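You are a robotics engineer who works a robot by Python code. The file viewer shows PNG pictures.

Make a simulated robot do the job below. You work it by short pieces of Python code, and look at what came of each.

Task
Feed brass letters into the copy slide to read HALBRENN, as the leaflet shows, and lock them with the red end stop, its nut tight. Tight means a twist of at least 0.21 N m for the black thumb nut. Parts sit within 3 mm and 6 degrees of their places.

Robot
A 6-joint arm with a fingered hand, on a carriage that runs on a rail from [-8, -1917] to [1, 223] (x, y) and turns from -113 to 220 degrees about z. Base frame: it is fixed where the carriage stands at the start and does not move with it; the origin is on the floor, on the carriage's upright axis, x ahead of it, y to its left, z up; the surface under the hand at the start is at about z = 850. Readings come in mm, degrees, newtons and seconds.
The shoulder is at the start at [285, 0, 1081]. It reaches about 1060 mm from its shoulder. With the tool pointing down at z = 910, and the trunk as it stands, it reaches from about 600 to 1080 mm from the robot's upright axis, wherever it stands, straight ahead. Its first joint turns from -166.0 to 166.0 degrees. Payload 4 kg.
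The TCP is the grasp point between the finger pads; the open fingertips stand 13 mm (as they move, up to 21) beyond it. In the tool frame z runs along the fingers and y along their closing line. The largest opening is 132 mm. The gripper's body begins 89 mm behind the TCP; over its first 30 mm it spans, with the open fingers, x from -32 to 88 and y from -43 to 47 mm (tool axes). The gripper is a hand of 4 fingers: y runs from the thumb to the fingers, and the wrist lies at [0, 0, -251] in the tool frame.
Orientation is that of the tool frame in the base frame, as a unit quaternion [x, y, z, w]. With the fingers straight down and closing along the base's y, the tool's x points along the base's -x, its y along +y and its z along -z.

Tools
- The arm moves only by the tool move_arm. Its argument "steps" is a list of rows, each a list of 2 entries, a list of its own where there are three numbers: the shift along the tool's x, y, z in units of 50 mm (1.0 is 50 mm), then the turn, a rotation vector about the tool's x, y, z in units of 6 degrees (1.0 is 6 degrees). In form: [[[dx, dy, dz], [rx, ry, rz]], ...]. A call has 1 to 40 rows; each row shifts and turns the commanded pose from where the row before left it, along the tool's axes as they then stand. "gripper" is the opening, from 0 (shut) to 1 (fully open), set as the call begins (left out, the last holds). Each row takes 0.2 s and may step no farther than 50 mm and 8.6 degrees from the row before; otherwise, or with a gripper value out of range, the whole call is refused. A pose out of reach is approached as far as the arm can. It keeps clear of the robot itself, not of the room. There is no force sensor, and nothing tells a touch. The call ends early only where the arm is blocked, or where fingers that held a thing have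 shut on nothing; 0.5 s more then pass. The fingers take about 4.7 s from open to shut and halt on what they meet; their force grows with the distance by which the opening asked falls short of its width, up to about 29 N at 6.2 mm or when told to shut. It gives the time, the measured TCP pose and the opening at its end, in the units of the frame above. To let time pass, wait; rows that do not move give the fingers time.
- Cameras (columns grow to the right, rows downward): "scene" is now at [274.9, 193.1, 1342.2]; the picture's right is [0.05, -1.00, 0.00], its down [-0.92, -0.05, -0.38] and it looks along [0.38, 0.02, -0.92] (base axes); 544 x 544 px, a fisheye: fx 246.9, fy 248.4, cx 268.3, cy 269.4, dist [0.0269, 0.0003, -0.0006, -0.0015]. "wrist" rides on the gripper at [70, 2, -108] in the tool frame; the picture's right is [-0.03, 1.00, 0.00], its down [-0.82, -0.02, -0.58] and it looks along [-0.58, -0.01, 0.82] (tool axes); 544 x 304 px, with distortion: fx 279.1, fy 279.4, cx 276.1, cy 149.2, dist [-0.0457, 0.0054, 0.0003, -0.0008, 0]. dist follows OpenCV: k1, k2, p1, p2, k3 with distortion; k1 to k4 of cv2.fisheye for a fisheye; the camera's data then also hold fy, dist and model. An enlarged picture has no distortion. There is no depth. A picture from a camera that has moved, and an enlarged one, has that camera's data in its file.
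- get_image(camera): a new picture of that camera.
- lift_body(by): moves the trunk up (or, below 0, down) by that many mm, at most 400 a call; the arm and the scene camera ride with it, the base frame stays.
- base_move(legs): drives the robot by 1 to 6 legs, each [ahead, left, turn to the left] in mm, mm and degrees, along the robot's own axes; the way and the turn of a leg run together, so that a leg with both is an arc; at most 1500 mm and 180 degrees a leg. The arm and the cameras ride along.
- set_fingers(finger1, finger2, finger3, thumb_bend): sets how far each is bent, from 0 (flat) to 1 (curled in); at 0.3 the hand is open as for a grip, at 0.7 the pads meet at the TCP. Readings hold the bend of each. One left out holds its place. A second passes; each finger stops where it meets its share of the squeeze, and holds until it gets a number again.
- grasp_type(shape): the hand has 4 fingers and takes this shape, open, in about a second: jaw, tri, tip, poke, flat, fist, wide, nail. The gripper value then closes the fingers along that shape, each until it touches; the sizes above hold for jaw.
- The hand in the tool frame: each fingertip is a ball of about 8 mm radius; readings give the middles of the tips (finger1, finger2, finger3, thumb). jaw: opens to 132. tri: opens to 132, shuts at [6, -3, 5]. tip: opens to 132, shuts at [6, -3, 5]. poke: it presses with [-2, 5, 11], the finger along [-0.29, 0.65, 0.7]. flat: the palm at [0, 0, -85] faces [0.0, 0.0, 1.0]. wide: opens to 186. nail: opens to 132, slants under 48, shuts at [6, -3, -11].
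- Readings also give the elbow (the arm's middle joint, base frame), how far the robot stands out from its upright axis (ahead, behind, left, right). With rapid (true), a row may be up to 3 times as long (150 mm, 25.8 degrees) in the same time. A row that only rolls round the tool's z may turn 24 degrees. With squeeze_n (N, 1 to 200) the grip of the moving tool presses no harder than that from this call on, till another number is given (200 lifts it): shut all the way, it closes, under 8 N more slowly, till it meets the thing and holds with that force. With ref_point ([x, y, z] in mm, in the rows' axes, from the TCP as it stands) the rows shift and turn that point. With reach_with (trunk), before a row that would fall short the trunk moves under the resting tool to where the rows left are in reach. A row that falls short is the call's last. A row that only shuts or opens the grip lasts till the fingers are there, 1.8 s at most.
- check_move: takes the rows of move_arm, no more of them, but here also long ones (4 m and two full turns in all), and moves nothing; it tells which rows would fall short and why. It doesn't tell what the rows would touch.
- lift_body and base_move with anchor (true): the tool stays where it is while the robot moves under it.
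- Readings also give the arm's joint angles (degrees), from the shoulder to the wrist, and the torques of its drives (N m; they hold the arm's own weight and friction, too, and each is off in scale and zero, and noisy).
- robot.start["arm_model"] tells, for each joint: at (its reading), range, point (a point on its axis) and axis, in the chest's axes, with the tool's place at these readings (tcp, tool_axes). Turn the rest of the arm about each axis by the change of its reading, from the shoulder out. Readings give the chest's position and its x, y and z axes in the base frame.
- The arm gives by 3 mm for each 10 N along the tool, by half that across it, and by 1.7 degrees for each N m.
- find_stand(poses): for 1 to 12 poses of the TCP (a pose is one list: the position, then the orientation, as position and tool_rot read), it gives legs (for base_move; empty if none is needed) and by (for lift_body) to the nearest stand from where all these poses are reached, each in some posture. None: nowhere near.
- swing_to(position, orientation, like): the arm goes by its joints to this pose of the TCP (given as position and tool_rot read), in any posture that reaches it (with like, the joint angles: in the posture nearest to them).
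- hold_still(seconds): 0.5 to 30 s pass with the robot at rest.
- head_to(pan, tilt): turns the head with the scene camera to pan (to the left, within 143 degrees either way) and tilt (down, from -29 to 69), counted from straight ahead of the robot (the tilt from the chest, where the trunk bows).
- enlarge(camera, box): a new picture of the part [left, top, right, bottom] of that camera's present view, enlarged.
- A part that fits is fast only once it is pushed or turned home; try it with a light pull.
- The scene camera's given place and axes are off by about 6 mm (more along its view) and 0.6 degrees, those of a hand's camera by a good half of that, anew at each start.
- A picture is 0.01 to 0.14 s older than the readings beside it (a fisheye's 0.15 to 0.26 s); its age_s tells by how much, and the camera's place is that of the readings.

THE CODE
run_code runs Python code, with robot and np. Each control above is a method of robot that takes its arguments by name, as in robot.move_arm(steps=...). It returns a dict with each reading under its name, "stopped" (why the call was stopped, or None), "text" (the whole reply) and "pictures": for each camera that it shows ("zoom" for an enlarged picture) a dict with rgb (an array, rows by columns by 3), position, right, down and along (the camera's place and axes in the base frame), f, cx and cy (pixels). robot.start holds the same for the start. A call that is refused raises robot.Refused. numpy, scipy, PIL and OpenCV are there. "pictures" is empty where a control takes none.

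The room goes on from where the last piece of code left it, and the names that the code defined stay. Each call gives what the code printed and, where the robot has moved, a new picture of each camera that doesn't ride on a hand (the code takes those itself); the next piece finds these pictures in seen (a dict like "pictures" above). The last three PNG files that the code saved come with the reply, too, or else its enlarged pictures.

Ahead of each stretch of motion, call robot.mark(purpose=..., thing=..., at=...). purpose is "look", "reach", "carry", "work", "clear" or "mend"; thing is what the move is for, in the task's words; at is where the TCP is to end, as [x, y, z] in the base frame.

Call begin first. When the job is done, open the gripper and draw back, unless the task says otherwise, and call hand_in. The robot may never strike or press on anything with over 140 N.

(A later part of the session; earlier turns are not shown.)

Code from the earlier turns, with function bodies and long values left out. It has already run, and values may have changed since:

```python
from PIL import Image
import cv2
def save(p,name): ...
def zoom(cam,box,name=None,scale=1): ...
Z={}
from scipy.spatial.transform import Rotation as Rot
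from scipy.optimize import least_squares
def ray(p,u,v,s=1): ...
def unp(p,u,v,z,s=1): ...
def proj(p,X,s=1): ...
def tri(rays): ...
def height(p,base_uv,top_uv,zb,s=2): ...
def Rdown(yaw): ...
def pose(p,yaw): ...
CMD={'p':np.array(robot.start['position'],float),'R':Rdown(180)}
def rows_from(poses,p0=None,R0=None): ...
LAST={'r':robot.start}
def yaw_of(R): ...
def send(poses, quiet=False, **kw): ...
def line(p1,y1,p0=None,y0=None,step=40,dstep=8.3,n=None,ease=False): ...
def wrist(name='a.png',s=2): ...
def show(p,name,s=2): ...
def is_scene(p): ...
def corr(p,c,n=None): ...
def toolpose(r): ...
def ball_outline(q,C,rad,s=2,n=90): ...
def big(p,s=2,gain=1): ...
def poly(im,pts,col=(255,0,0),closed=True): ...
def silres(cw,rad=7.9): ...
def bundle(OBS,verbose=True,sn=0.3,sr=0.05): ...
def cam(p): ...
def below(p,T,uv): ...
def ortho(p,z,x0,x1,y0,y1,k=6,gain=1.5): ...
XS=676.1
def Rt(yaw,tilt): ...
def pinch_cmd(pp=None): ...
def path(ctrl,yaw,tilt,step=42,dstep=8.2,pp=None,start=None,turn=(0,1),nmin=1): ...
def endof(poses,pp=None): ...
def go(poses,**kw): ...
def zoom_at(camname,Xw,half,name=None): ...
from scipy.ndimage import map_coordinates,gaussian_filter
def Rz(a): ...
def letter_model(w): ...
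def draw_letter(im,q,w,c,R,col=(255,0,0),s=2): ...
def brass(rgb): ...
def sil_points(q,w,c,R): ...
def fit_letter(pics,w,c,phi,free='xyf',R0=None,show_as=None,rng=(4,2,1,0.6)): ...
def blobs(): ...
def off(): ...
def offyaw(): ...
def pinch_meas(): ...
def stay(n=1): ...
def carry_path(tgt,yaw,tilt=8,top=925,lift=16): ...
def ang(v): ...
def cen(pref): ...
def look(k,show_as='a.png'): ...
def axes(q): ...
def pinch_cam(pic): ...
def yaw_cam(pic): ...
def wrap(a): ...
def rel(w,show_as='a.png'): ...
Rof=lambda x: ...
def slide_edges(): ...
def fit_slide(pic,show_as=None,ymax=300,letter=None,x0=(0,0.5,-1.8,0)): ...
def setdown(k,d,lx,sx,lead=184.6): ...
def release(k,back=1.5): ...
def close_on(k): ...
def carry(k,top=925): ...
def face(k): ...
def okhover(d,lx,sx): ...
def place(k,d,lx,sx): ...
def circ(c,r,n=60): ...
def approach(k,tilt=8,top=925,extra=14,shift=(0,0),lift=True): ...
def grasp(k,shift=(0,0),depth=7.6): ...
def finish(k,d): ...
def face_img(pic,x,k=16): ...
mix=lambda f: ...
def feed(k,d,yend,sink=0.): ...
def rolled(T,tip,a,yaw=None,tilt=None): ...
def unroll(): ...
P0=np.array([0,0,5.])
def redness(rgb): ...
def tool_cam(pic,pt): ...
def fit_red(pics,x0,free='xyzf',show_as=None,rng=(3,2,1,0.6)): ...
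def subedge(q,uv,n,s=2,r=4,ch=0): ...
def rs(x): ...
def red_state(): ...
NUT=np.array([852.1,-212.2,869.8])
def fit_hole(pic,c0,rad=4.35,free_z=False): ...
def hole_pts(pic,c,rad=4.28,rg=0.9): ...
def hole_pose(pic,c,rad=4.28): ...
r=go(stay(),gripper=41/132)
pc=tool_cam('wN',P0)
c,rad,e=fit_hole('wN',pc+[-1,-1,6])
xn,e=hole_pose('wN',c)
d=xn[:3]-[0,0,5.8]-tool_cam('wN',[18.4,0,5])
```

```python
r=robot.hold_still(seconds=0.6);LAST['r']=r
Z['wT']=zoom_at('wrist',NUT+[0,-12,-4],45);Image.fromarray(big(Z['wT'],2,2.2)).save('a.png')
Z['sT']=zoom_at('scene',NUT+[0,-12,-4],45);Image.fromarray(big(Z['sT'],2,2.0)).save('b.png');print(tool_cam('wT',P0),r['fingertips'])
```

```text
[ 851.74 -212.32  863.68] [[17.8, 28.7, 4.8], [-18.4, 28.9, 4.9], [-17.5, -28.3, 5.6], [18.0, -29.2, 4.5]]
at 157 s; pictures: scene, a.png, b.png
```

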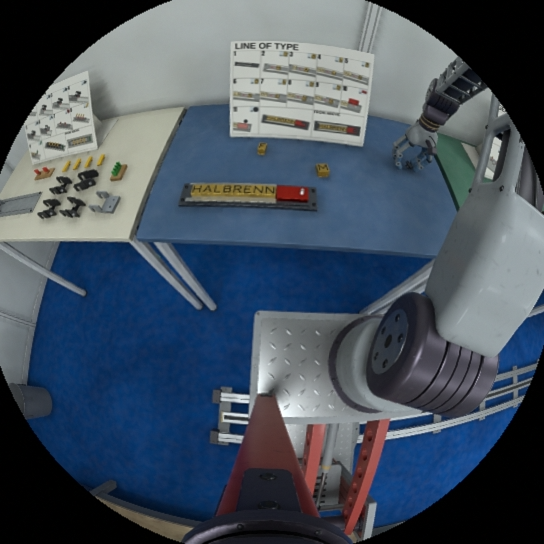

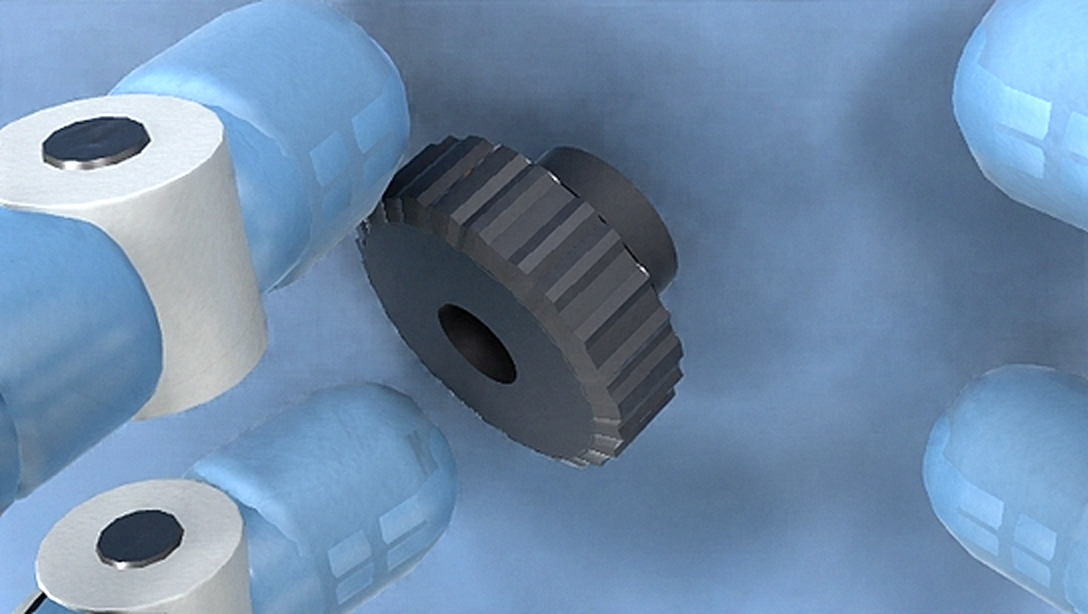

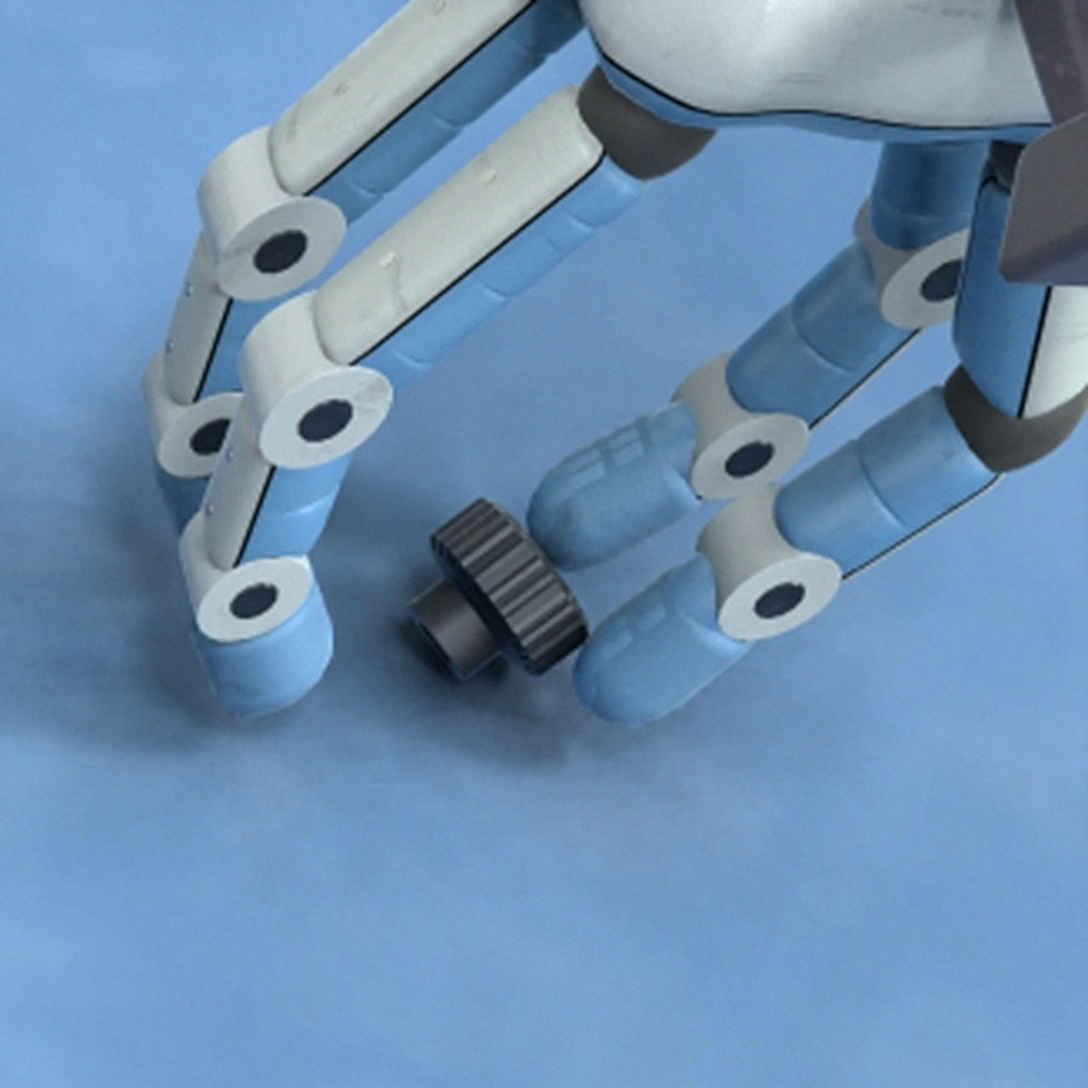

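```python
q=cam('wT');G=gaussian_filter(q['rgb'].astype(float)[...,2],0.7)
m=(G<G[int(380/2),int(560/2)]*0.72).astype(np.uint8);n,l=cv2.connectedComponents(m);mm=(l==l[int(330/2),int(465/2)]).astype(np.uint8)
U=np.array([(440,316),(447,304),(462,307),(485,324),(503,346),(514,366),(514,379),(505,384),(487,377),(467,360),(448,336)],float);U=(U+0.5)/2-0.5
Rim=np.array([(398,222),(450,243),(505,280),(550,330),(580,378),(594,420),(592,450)],float);Rim=(Rim+0.5)/2-0.5
Col=np.array([(575,148),(610,161),(645,194),(668,230),(678,262)],float);Col=(Col+0.5)/2-0.5
def nvec(az,t): return np.array([np.cos(np.radians(az))*np.sin(np.radians(t)),np.sin(np.radians(az))*np.sin(np.radians(t)),np.cos(np.radians(t))])
def onplane(U,c,n):
    D=np.array([ray(q,*u)[1] for u in U]);o=q['position'];return o+D*(((c-o)@n)/(D@n))[:,None]
def rs(x):
    n=nvec(x[3],x[4]);c=x[:3];u=np.array([*n[:2],0])/np.linalg.norm(n[:2]);dn=u*n[2]-np.array([0,0,np.linalg.norm(n[:2])])
    return np.r_[np.linalg.norm(onplane(U,c,n)-c,axis=1)-4.28,np.linalg.norm(onplane(Rim,c,n)-c,axis=1)-12.8,np.linalg.norm(onplane(Col,c-x[5]*n,n)-(c-x[5]*n),axis=1)-x[6],((c-x[5]*n+x[6]*dn)[2]-852.6)*0.3,(x[5]-16.8)*0.3,(x[6]-8.3)*0.3]
s=least_squares(rs,[858,-232,865,-50,47,16.8,8.3]);xt=s.x;print(xt,np.abs(s.fun).max())
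n=nvec(xt[3],xt[4]);Rn=Rot.align_vectors([n],[[0,0,1]])[0].as_matrix();ims=[]
for qq,sh in ((q,0),(cam('sT'),np.array([0.6,1.9,0.5]))):
    im=big(qq,2,2.2)
    for dz,rr in [(0,4.28),(0,12.8),(-1.5,14.5),(-10,14.5),(-xt[5],xt[6])]: poly(im,proj(qq,xt[:3]+sh+circ([0,0,dz],rr)@Rn.T,2))
    ims.append(im if len(im)<700 else im[300:914])
Image.fromarray(np.vstack(ims)).save('a.png')
```

```text
[ 853.18 -229.83  869.44  -67.58   43.04   16.82    7.67] 0.3536214538866975
at 157 s; pictures: a.png
```

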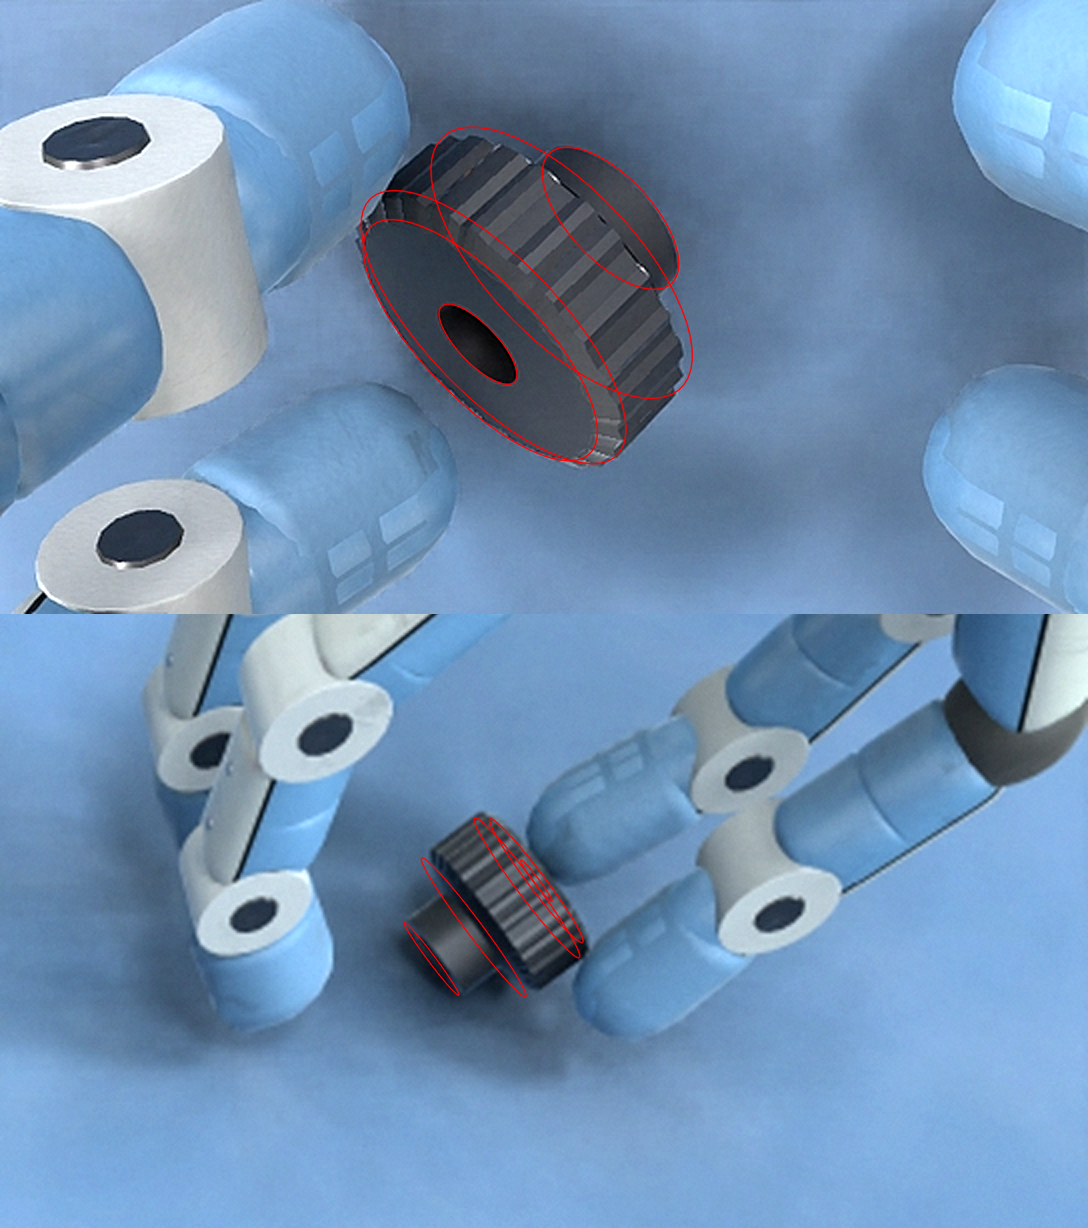

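```python
TH=np.array([18.3,-29.0,4.8])
def pushpt(xt,stand):
    n=nvec(xt[3],xt[4]);u=nvec(xt[3],90);up=nvec(xt[3],xt[4]-90)
    return xt[:3]+7.5*up+8*n+stand*u,u
B,u=pushpt(xt,7);d=B-tool_cam('wT',TH);print(d)
p0=pinch_cmd();ps=path([p0+[-2,-5,10],p0+[d[0]*0.5,-4,d[2]+1],p0+d],180,0,step=10)
robot.mark(purpose='mend',thing='black thumb nut',at=list(map(float,ps[-1][0])))
r=go(ps)
Z['wT2']=zoom_at('wrist',xt[:3],45);q=cam('wT2');im=big(q,2,2.2)
for dz,rr in [(0,4.28),(0,12.8),(-xt[5],xt[6])]: poly(im,proj(q,xt[:3]+circ([0,0,dz],rr)@Rn.T,2))
Image.fromarray(im).save('a.png');print(tool_cam('wT2',TH)-B)
Z['sT2']=zoom_at('scene',NUT+[0,-12,-4],45);Image.fromarray(big(Z['sT2'],2,2.0)).save('b.png')
```

```text
[22.47  4.99 16.52]
t 158.6 cmd [ 874.31 -209.25  884.82] 180.0 err [-1.51  0.35  1.98] rot [ 0.    0.   -0.11] open 43.3 stopped None
[-0.15 -0.18 -0.08]
at 159 s; pictures: scene, a.png, b.png
```

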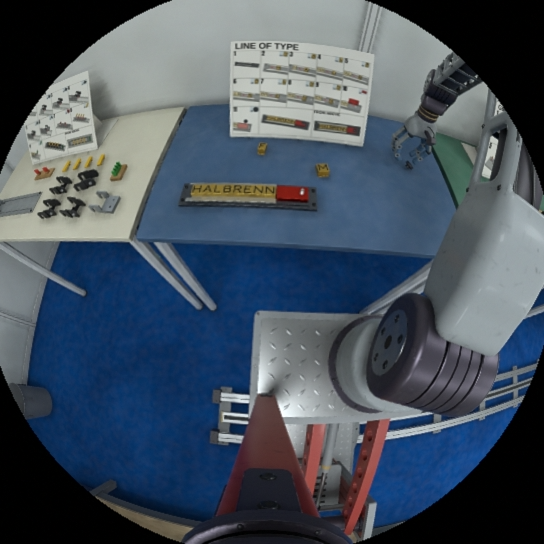

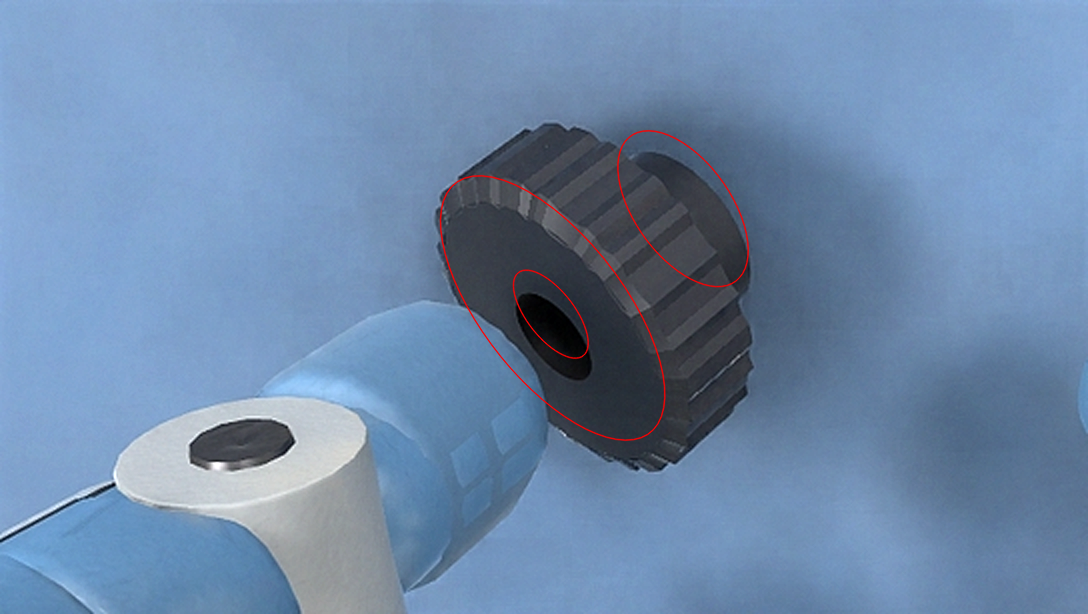

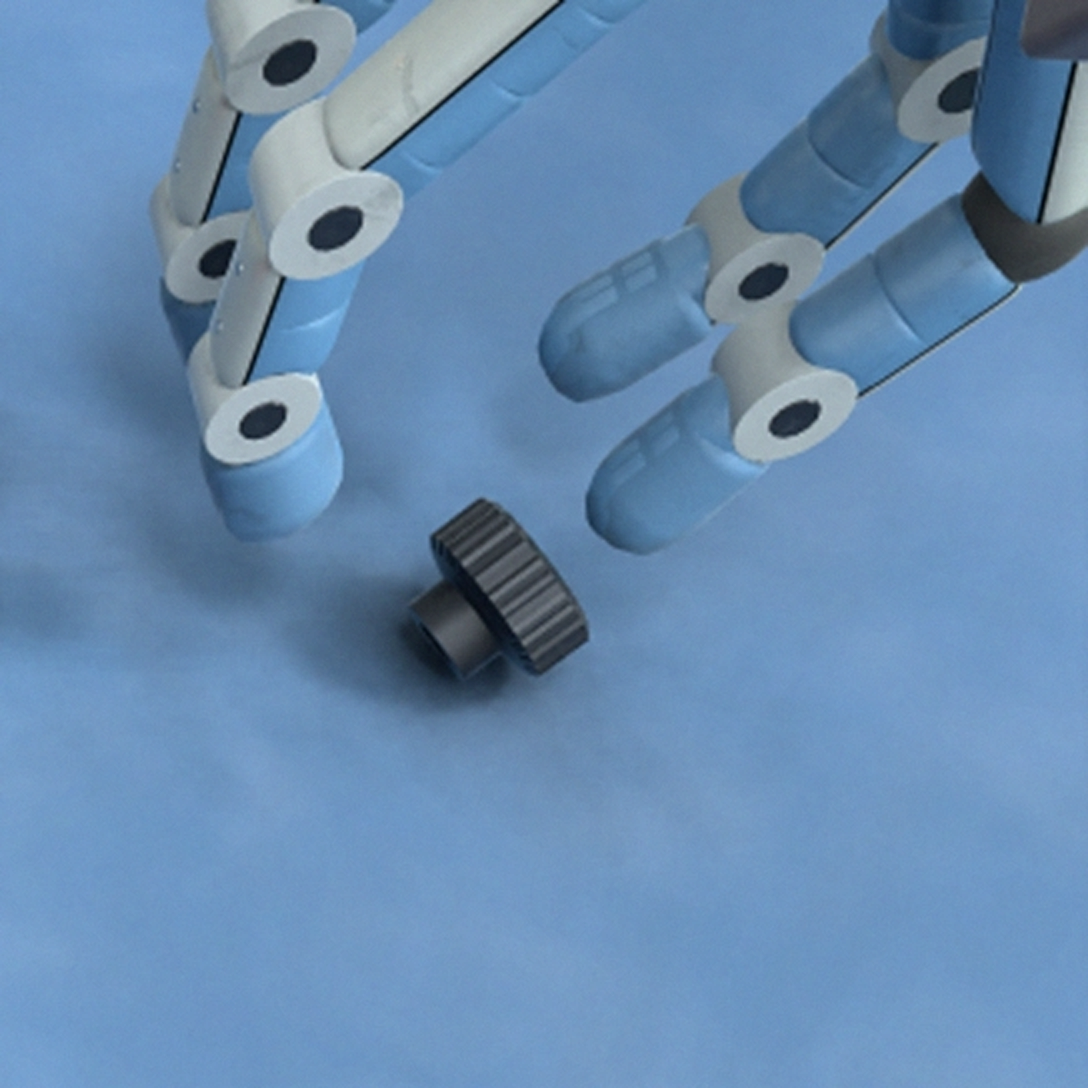

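```python
sh=unp(cam('wT2'),554,336,xt[2],2)-xt[:3];print(sh)
p0=pinch_cmd();a=path([p0+sh-4*u],180,0);b=path([p0+sh-15.5*u],180,0,step=2.4,start=endof(a))
r=go(a+b)
Z['wT3']=zoom_at('wrist',xt[:3]-10*u,55);Image.fromarray(big(Z['wT3'],2,2.0)).save('a.png')
```

```text
[1.93 0.09 0.  ]
t 160.3 cmd [ 870.34 -194.83  884.82] 180.0 err [-2.34 -0.17  2.18] rot [ 0.    0.   -0.11] open 43.3 stopped None
at 160 s; pictures: scene, a.png
```

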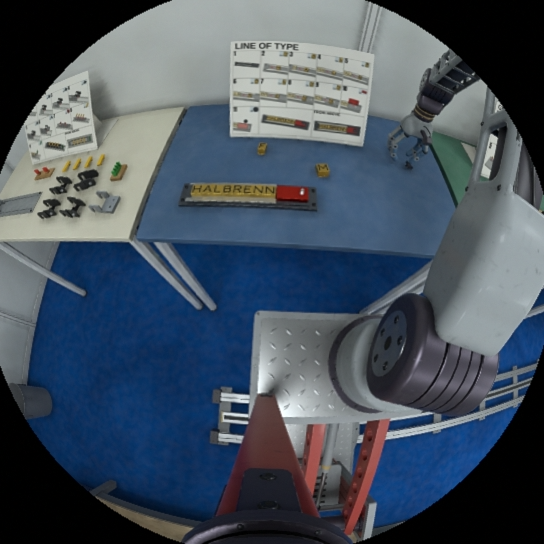

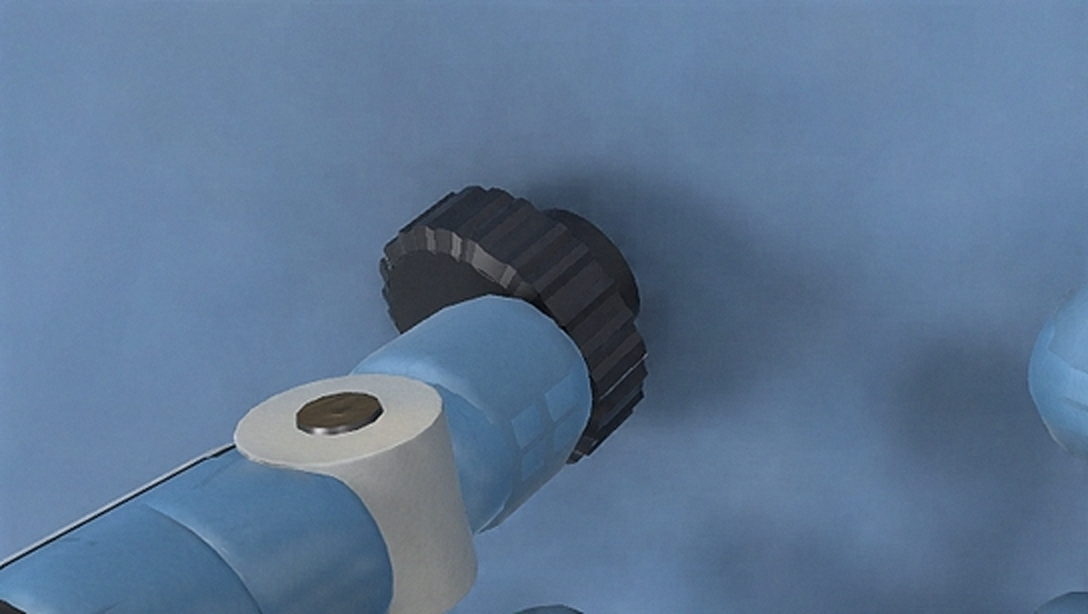

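```python
Z['sT3']=zoom_at('scene',NUT+[0,-12,-4],45);Z['wT3']=zoom_at('wrist',xt[:3]-6*u,40);ims=[]
for qq,s_ in ((cam('wT3'),sh),(cam('sT3'),np.array([0.6,1.9,0.5]))):
    im=big(qq,2,2.2)
    for dz,rr in [(0,4.28),(0,12.8),(-1.5,14.5),(-9,14.5),(-xt[5],xt[6])]: poly(im,proj(qq,xt[:3]+s_+circ([0,0,dz],rr)@Rn.T,2))
    poly(im,ball_outline(qq,tool_cam('wT3',TH)-sh+s_,8),(0,255,0))
    ims.append(im if len(im)<700 else im[300:914])
Image.fromarray(np.vstack(ims)).save('a.png');print(tool_cam('wT3',TH),LAST['r']['fingertips'])
```

```text
[ 850.66 -222.56  881.42] [[17.8, 28.7, 4.8], [-18.4, 28.9, 4.9], [-17.5, -28.3, 5.6], [18.0, -29.2, 4.5]]
at 160 s; pictures: a.png
```

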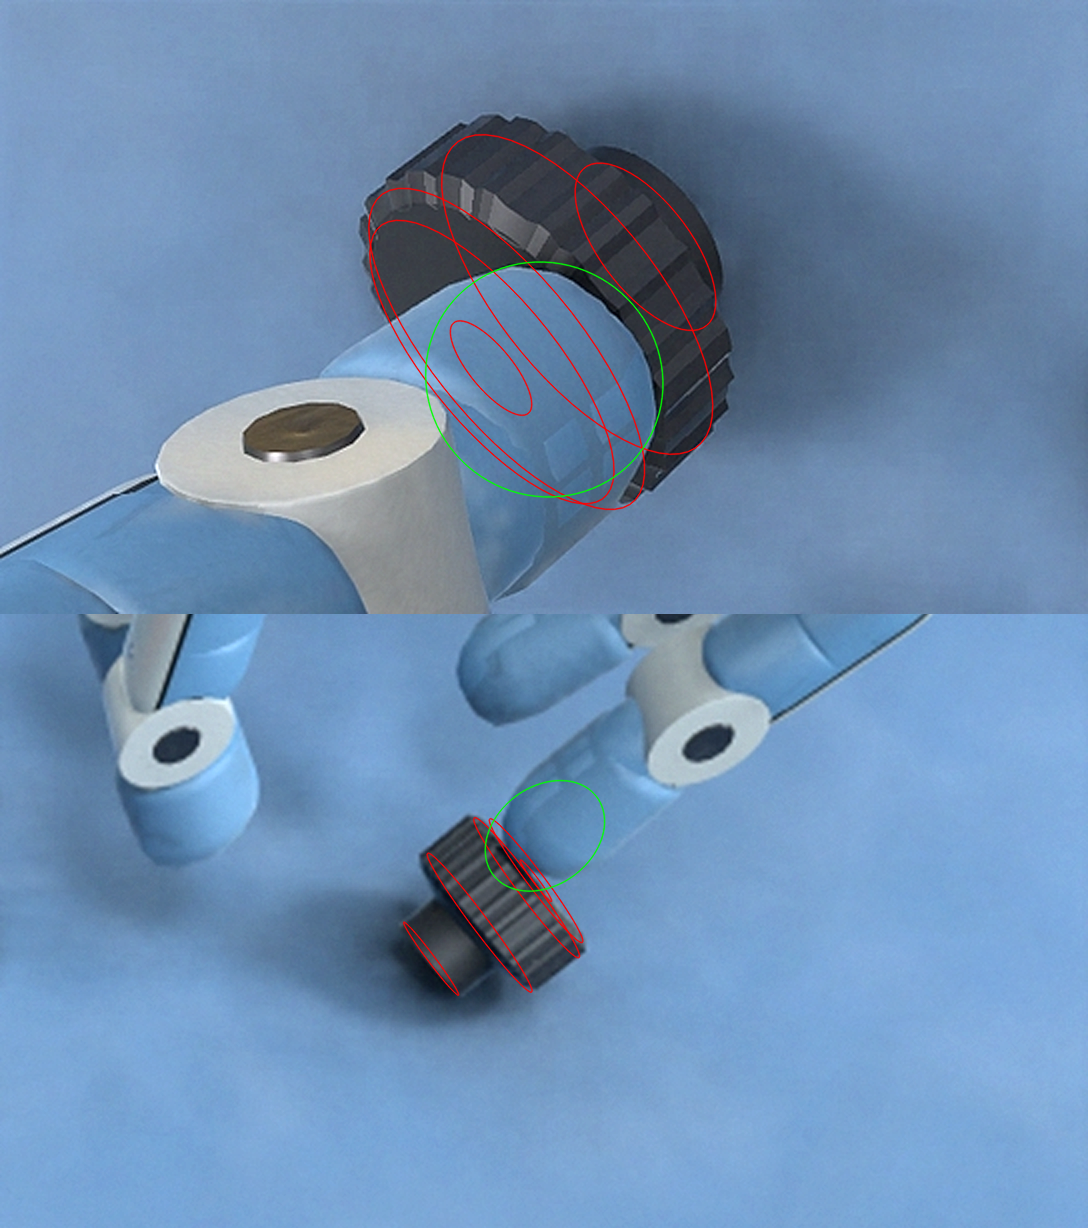

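```python
p0=pinch_cmd();r=go(path([p0-5.0*u+[0,0,-3.2]],180,0,step=2))
Z['wT3']=zoom_at('wrist',xt[:3]-10*u,55);Image.fromarray(big(Z['wT3'],2,2.0)).save('a.png')
Z['sT3']=zoom_at('scene',NUT+[0,-12,-4],45);Image.fromarray(big(Z['sT3'],2,2.0)).save('b.png')
```

```text
t 161.2 cmd [ 868.43 -190.21  881.62] 180.0 err [-0.13  0.81  3.28] rot [ 0.    0.   -0.11] open 43.3 stopped None
at 161 s; pictures: scene, a.png, b.png
```

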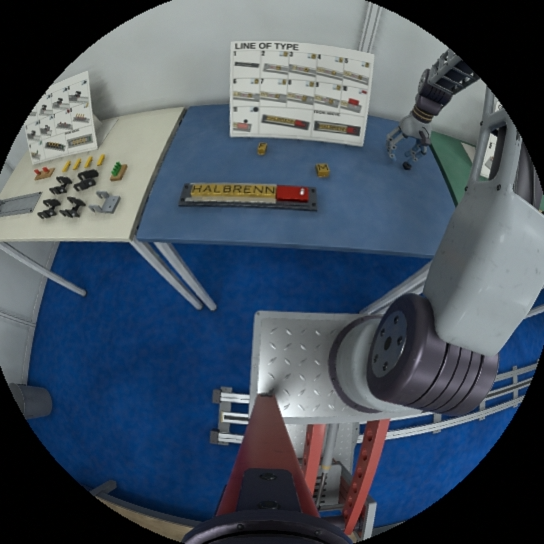

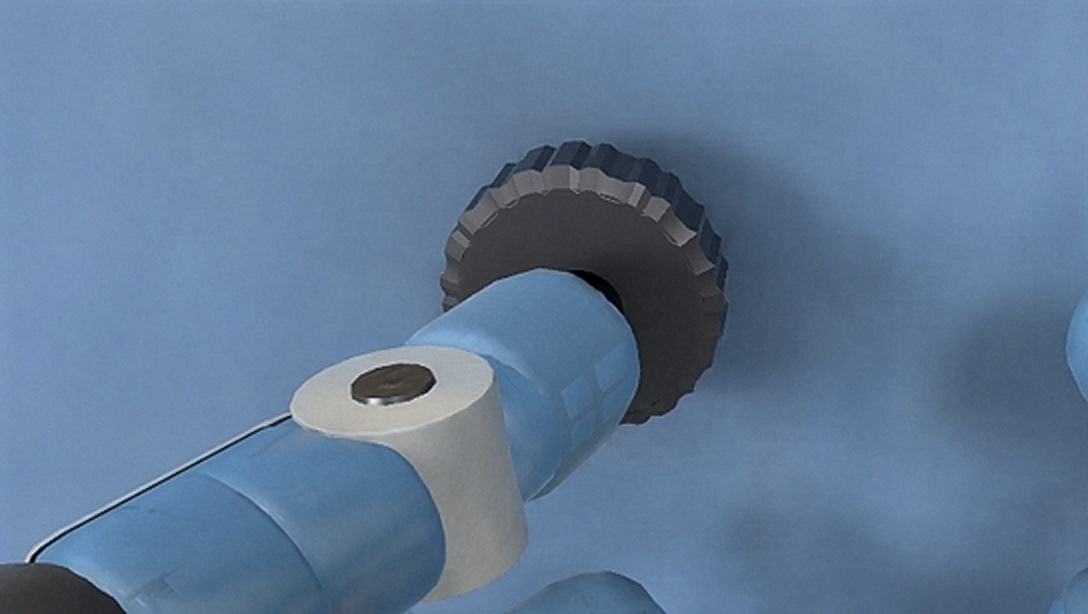

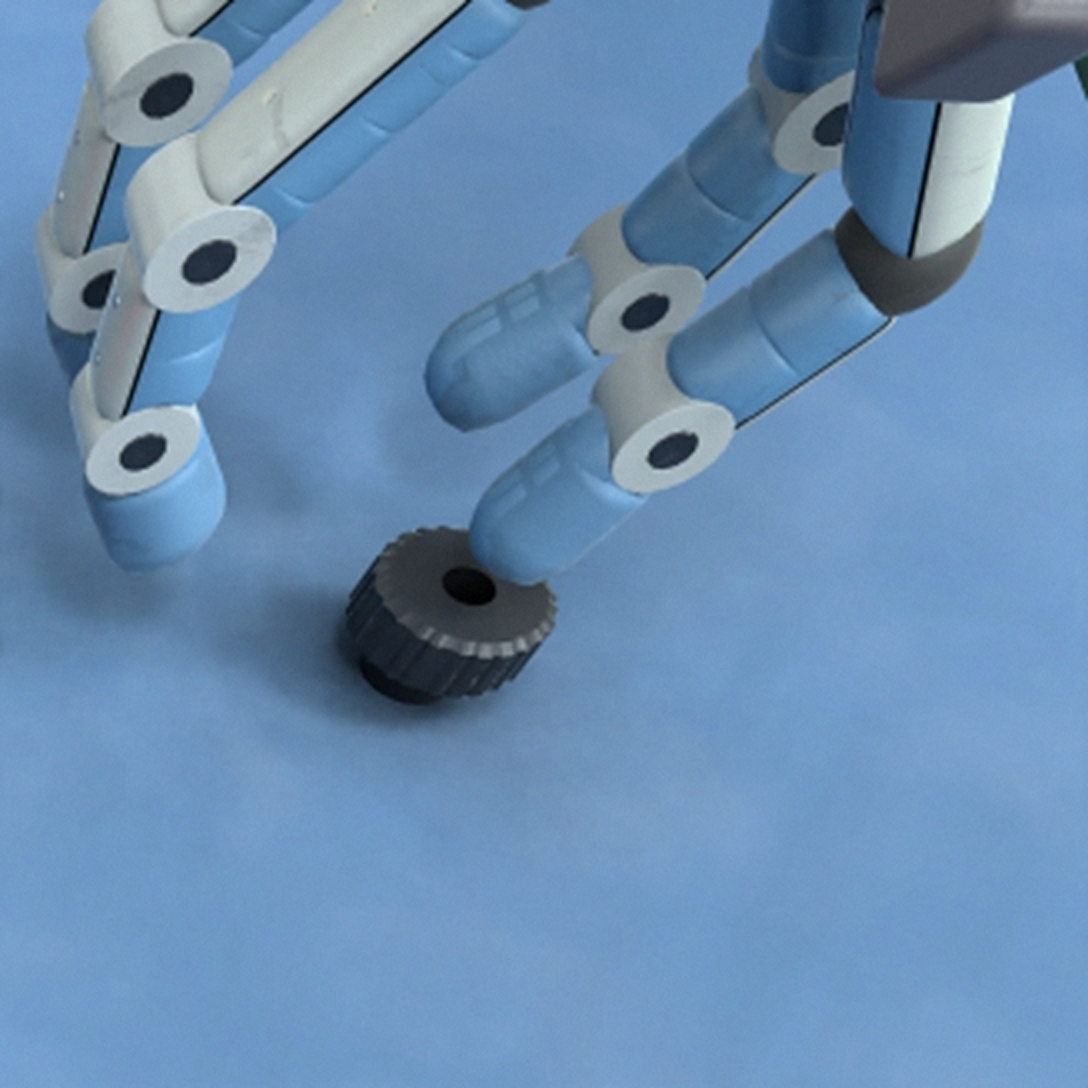

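```python
PN=np.array([19.0,0,5])
def nut_in_hand(name='a.png',guess=(0,0,7),half=50):
    p=robot.get_image(camera='wrist')['pictures']['wrist'];g=tool_cam(p,PN)+guess
    pic=zoom_at('wrist',g,half);Z['wN']=pic;pc=tool_cam(pic,PN);c,rad,e=fit_hole(pic,pc+guess);xn,e=hole_pose(pic,c)
    if name: Image.fromarray(big(pic,2,1.8)).save(name)
    print('nut-pinch',xn[:3]-pc,'tilt',xn[3:],'res',round(e,3));return xn,pc,e
c=unp(cam('wT3'),583,302,869.4,2);d=c-[0,0,7]-tool_cam('wT3',PN);print(c,d)
p0=pinch_cmd();ps=path([p0+[0,0,6],p0+[d[0],d[1],8],p0+[d[0],d[1],0]],180,0,step=14)
robot.mark(purpose='reach',thing='black thumb nut',at=list(map(float,CMD['p']+d)))
r=go(ps);xn,pc,e=nut_in_hand(guess=(0,0,d[2]+7))
d=xn[:3]-[0,0,7]-pc;assert e<0.05 and np.abs(d[:2]).max()<4
p0=pinch_cmd();r=go(path([p0+[d[0],d[1],d[2]*0.3],p0+d],180,0,step=9));xn,pc,e=nut_in_hand('b.png')
```

```text
[ 848.17 -217.29  869.4 ] [ -1.16 -27.97 -13.91]
t 162.2 cmd [ 867.27 -218.17  881.62] 180.0 err [-1.47  0.27  1.88] rot [ 0.11 -0.   -0.11] open 43.3 stopped None
nut-pinch [ 1.76 -0.6  -6.81] tilt [-0.19  0.05] res 0.007
t 163.1 cmd [ 869.03 -218.78  867.8 ] 180.0 err [-1.63  0.68  1.9 ] rot [ 0.    0.   -0.11] open 43.3 stopped None
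nut-pinch [-0.27 -0.72  6.43] tilt [-0.07  0.14] res 0.007
at 163 s; pictures: scene, a.png, b.png
```

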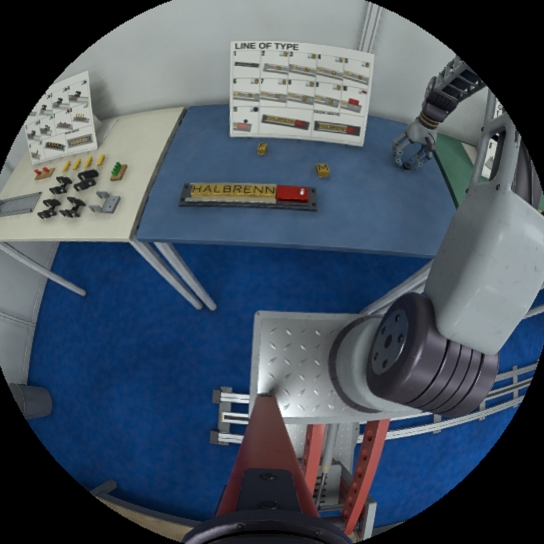

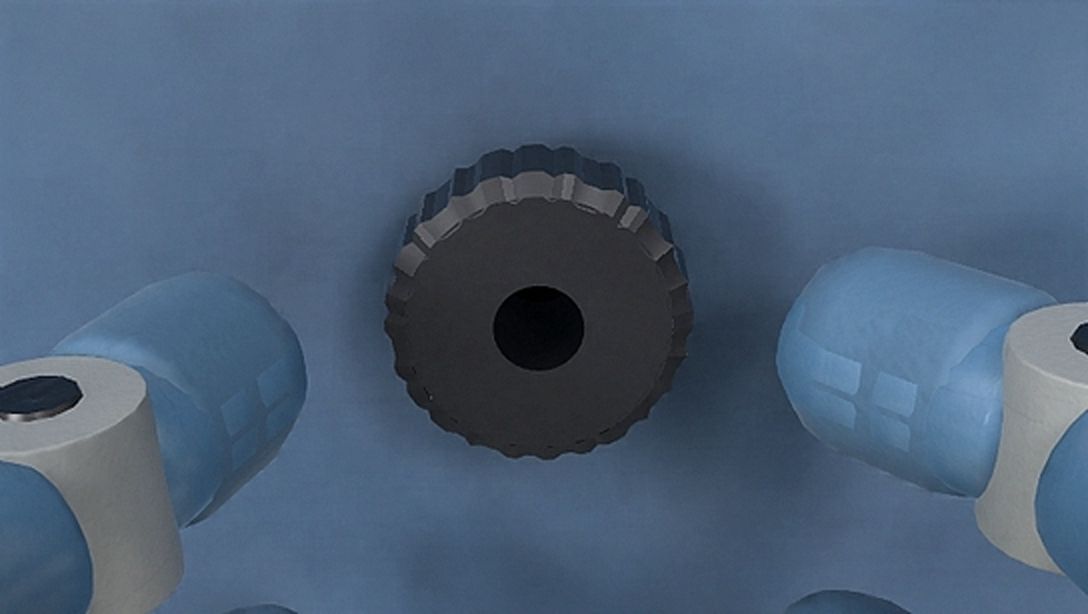

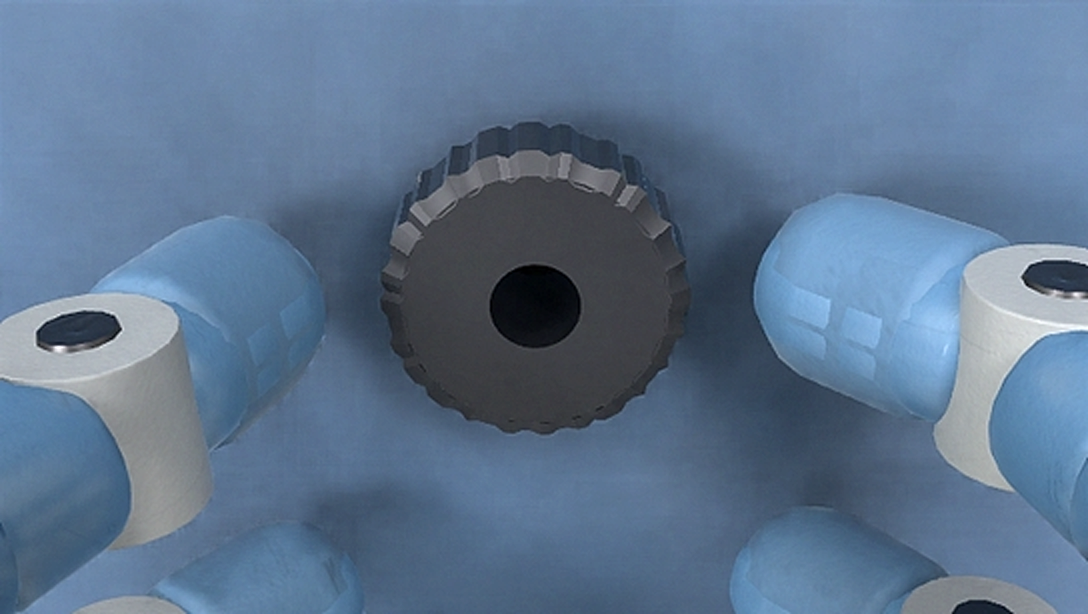

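```python
r=go(stay(),gripper=0,squeeze_n=16);print(r['fingertips'])
xn,pc,e=nut_in_hand('a.png')
Z['s']=zoom_at('scene',xn[:3],45);Image.fromarray(big(Z['s'],2,1.8)).save('b.png')
```

```text
t 166.2 cmd [ 869.03 -218.78  867.8 ] 180.0 err [-1.63  0.58  1.9 ] rot [ 0.    0.   -0.11] open 17.4 stopped None
[[18.7, 19.5, 5.3], [-17.8, 5.6, 5.0], [-17.9, -6.8, 5.0], [17.5, -21.4, 5.1]]
nut-pinch [-1.   -1.45  6.5 ] tilt [-0.06  0.09] res 0.005
at 166 s; pictures: scene, a.png, b.png
```

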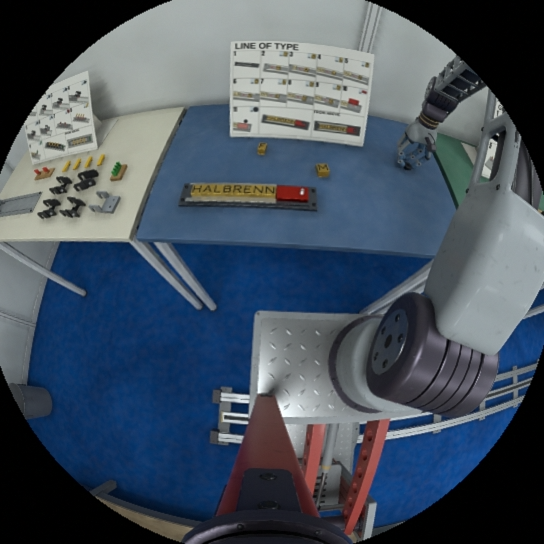

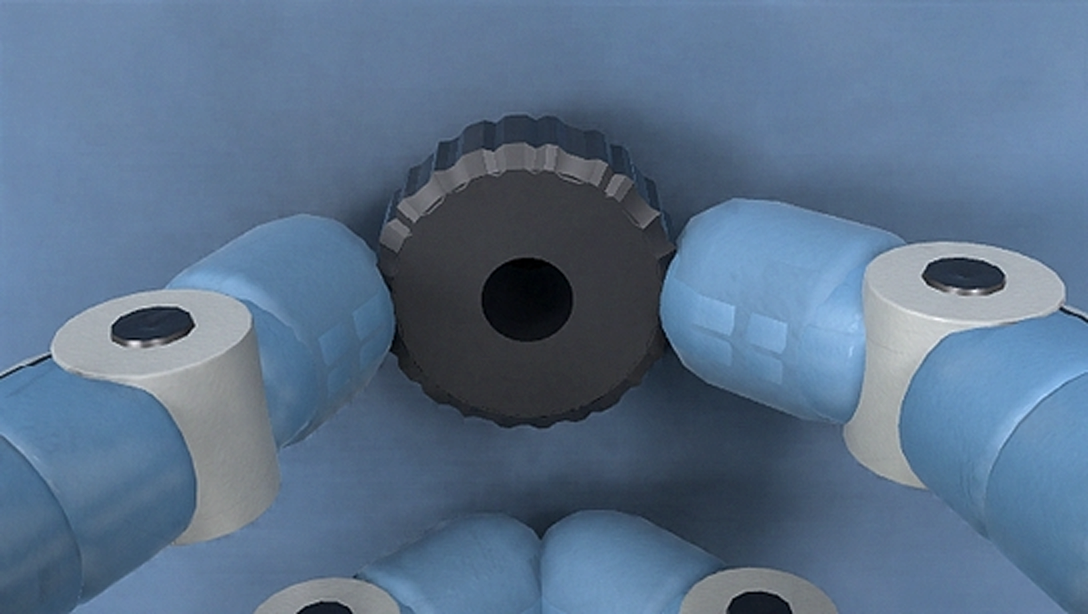

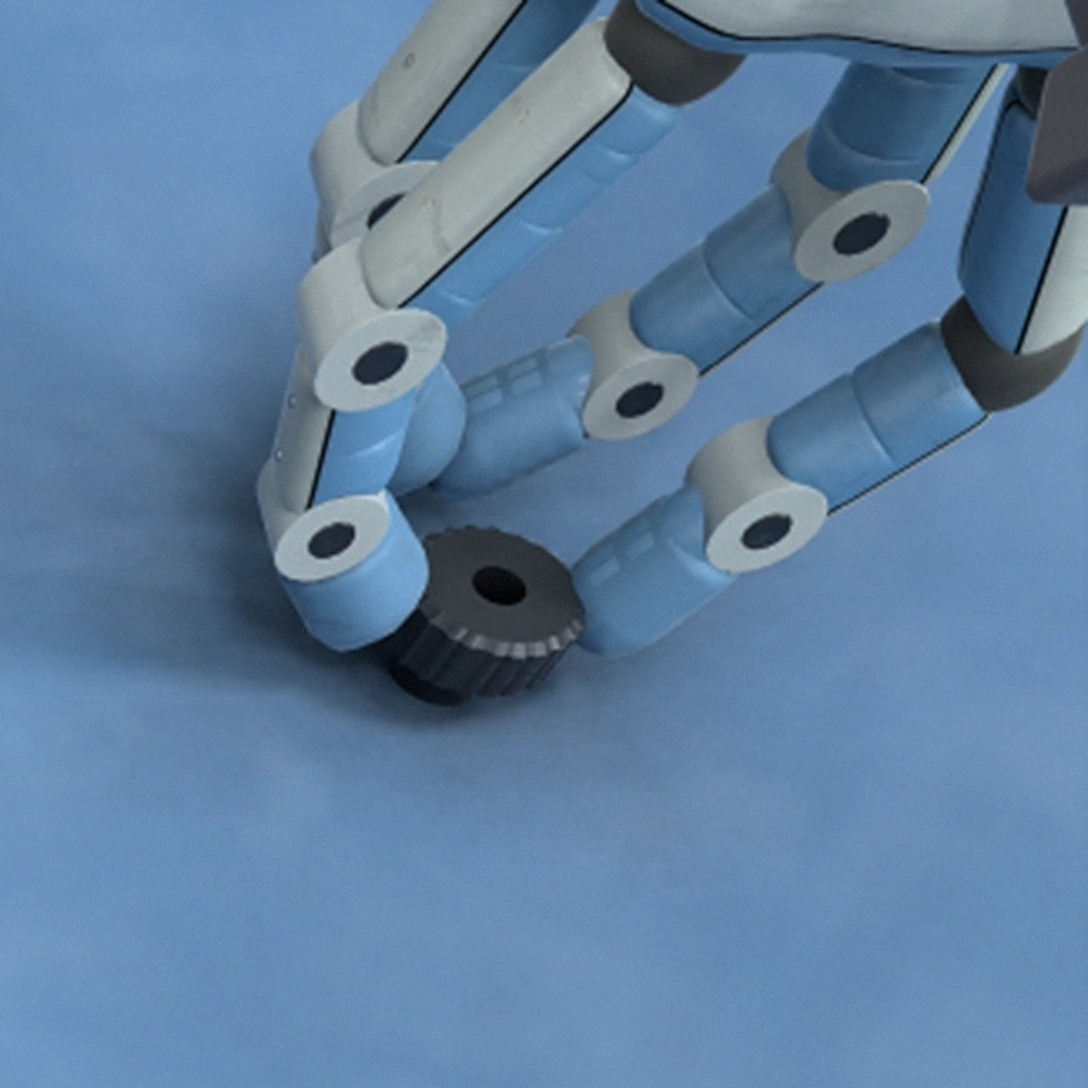

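```python
y1,e,n=fit_red(['wS'],np.r_[XS+1,148,874,-90,0,0],'xyzf');st1=Rz(-y1[3])@(unp(cam('wS'),551,576,y1[2]+13.4,2)-y1[:3])
y2,e2,n2=fit_red(['sStop'],np.r_[XS,149.7,876.1,-90,0,0],'xyf');st2=Rz(-y2[3])@(unp(cam('sStop'),707,512.5,y2[2]+13.4,2)-y2[:3])
print(y1[:4],e,n,st1,y2[:4],e2,n2,st2)
AX=np.array([19.3,-1.3,5])
p0=pinch_cmd(AX);a=path([p0+[0,0,16]],180,0,step=8,pp=AX);tgt=np.array([677.2,126.0,903.3])
b=path([[p0[0],p0[1],925],[tgt[0],tgt[1],940],tgt+[0,0,6]],270,0,start=endof(a,AX),pp=AX,step=36,turn=(0.05,0.92));b+=path([tgt],270,0,start=endof(b,AX),pp=AX)
c=robot.check_move(steps=rows_from([(x[0],x[2]) for x in a+b]))['text'];print(c)
if c.startswith('every'):
    robot.mark(purpose='carry',thing='black thumb nut',at=list(map(float,b[-1][0]-[0,0,8])))
    r=go(a+b);print(r['fingertips'],r['joint angles'],r['joint torques'])
    xn,pc,e=nut_in_hand('a.png');Z['wN2']=zoom('wrist',[96,0,456,201],'b.png',2);Z['s']=zoom_at('scene',[XS,130,890],55,'c.png')
```

```text
[677.47 147.73 873.61 -89.93] 0.1 215 [23.46 -0.62 13.4 ] [675.82 149.57 876.1  -89.86] 0.34 251 [22.76  0.23 13.4 ]
every row is in reach
fingertips at the last pose, as now bent (base frame): [[656.0, 128.0, 905.0], [670.0, 164.0, 905.0], [681.0, 164.0, 905.0], [697.0, 128.0, 905.0]]
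t 169.8 cmd [675.9 145.3 908.3] 270.0 err [-3.   1.4  2.9] rot [-0.08 -0.08 -0.08] open 17.2 stopped None
[[18.7, 19.5, 5.3], [-17.8, 5.6, 5.0], [-17.9, -6.8, 5.0], [17.5, -21.4, 5.1]] [-20.8, 20.7, 0.0, 128.2, -0.2, 31.1, -159.0] [0.81, -17.01, 1.12, -6.41, -0.12, 0.0, 0.06]
nut-pinch [ 1.24 -0.76  6.05] tilt [-0.8 -1. ] res 0.014
at 170 s; pictures: scene, a.png, b.png, c.png
```

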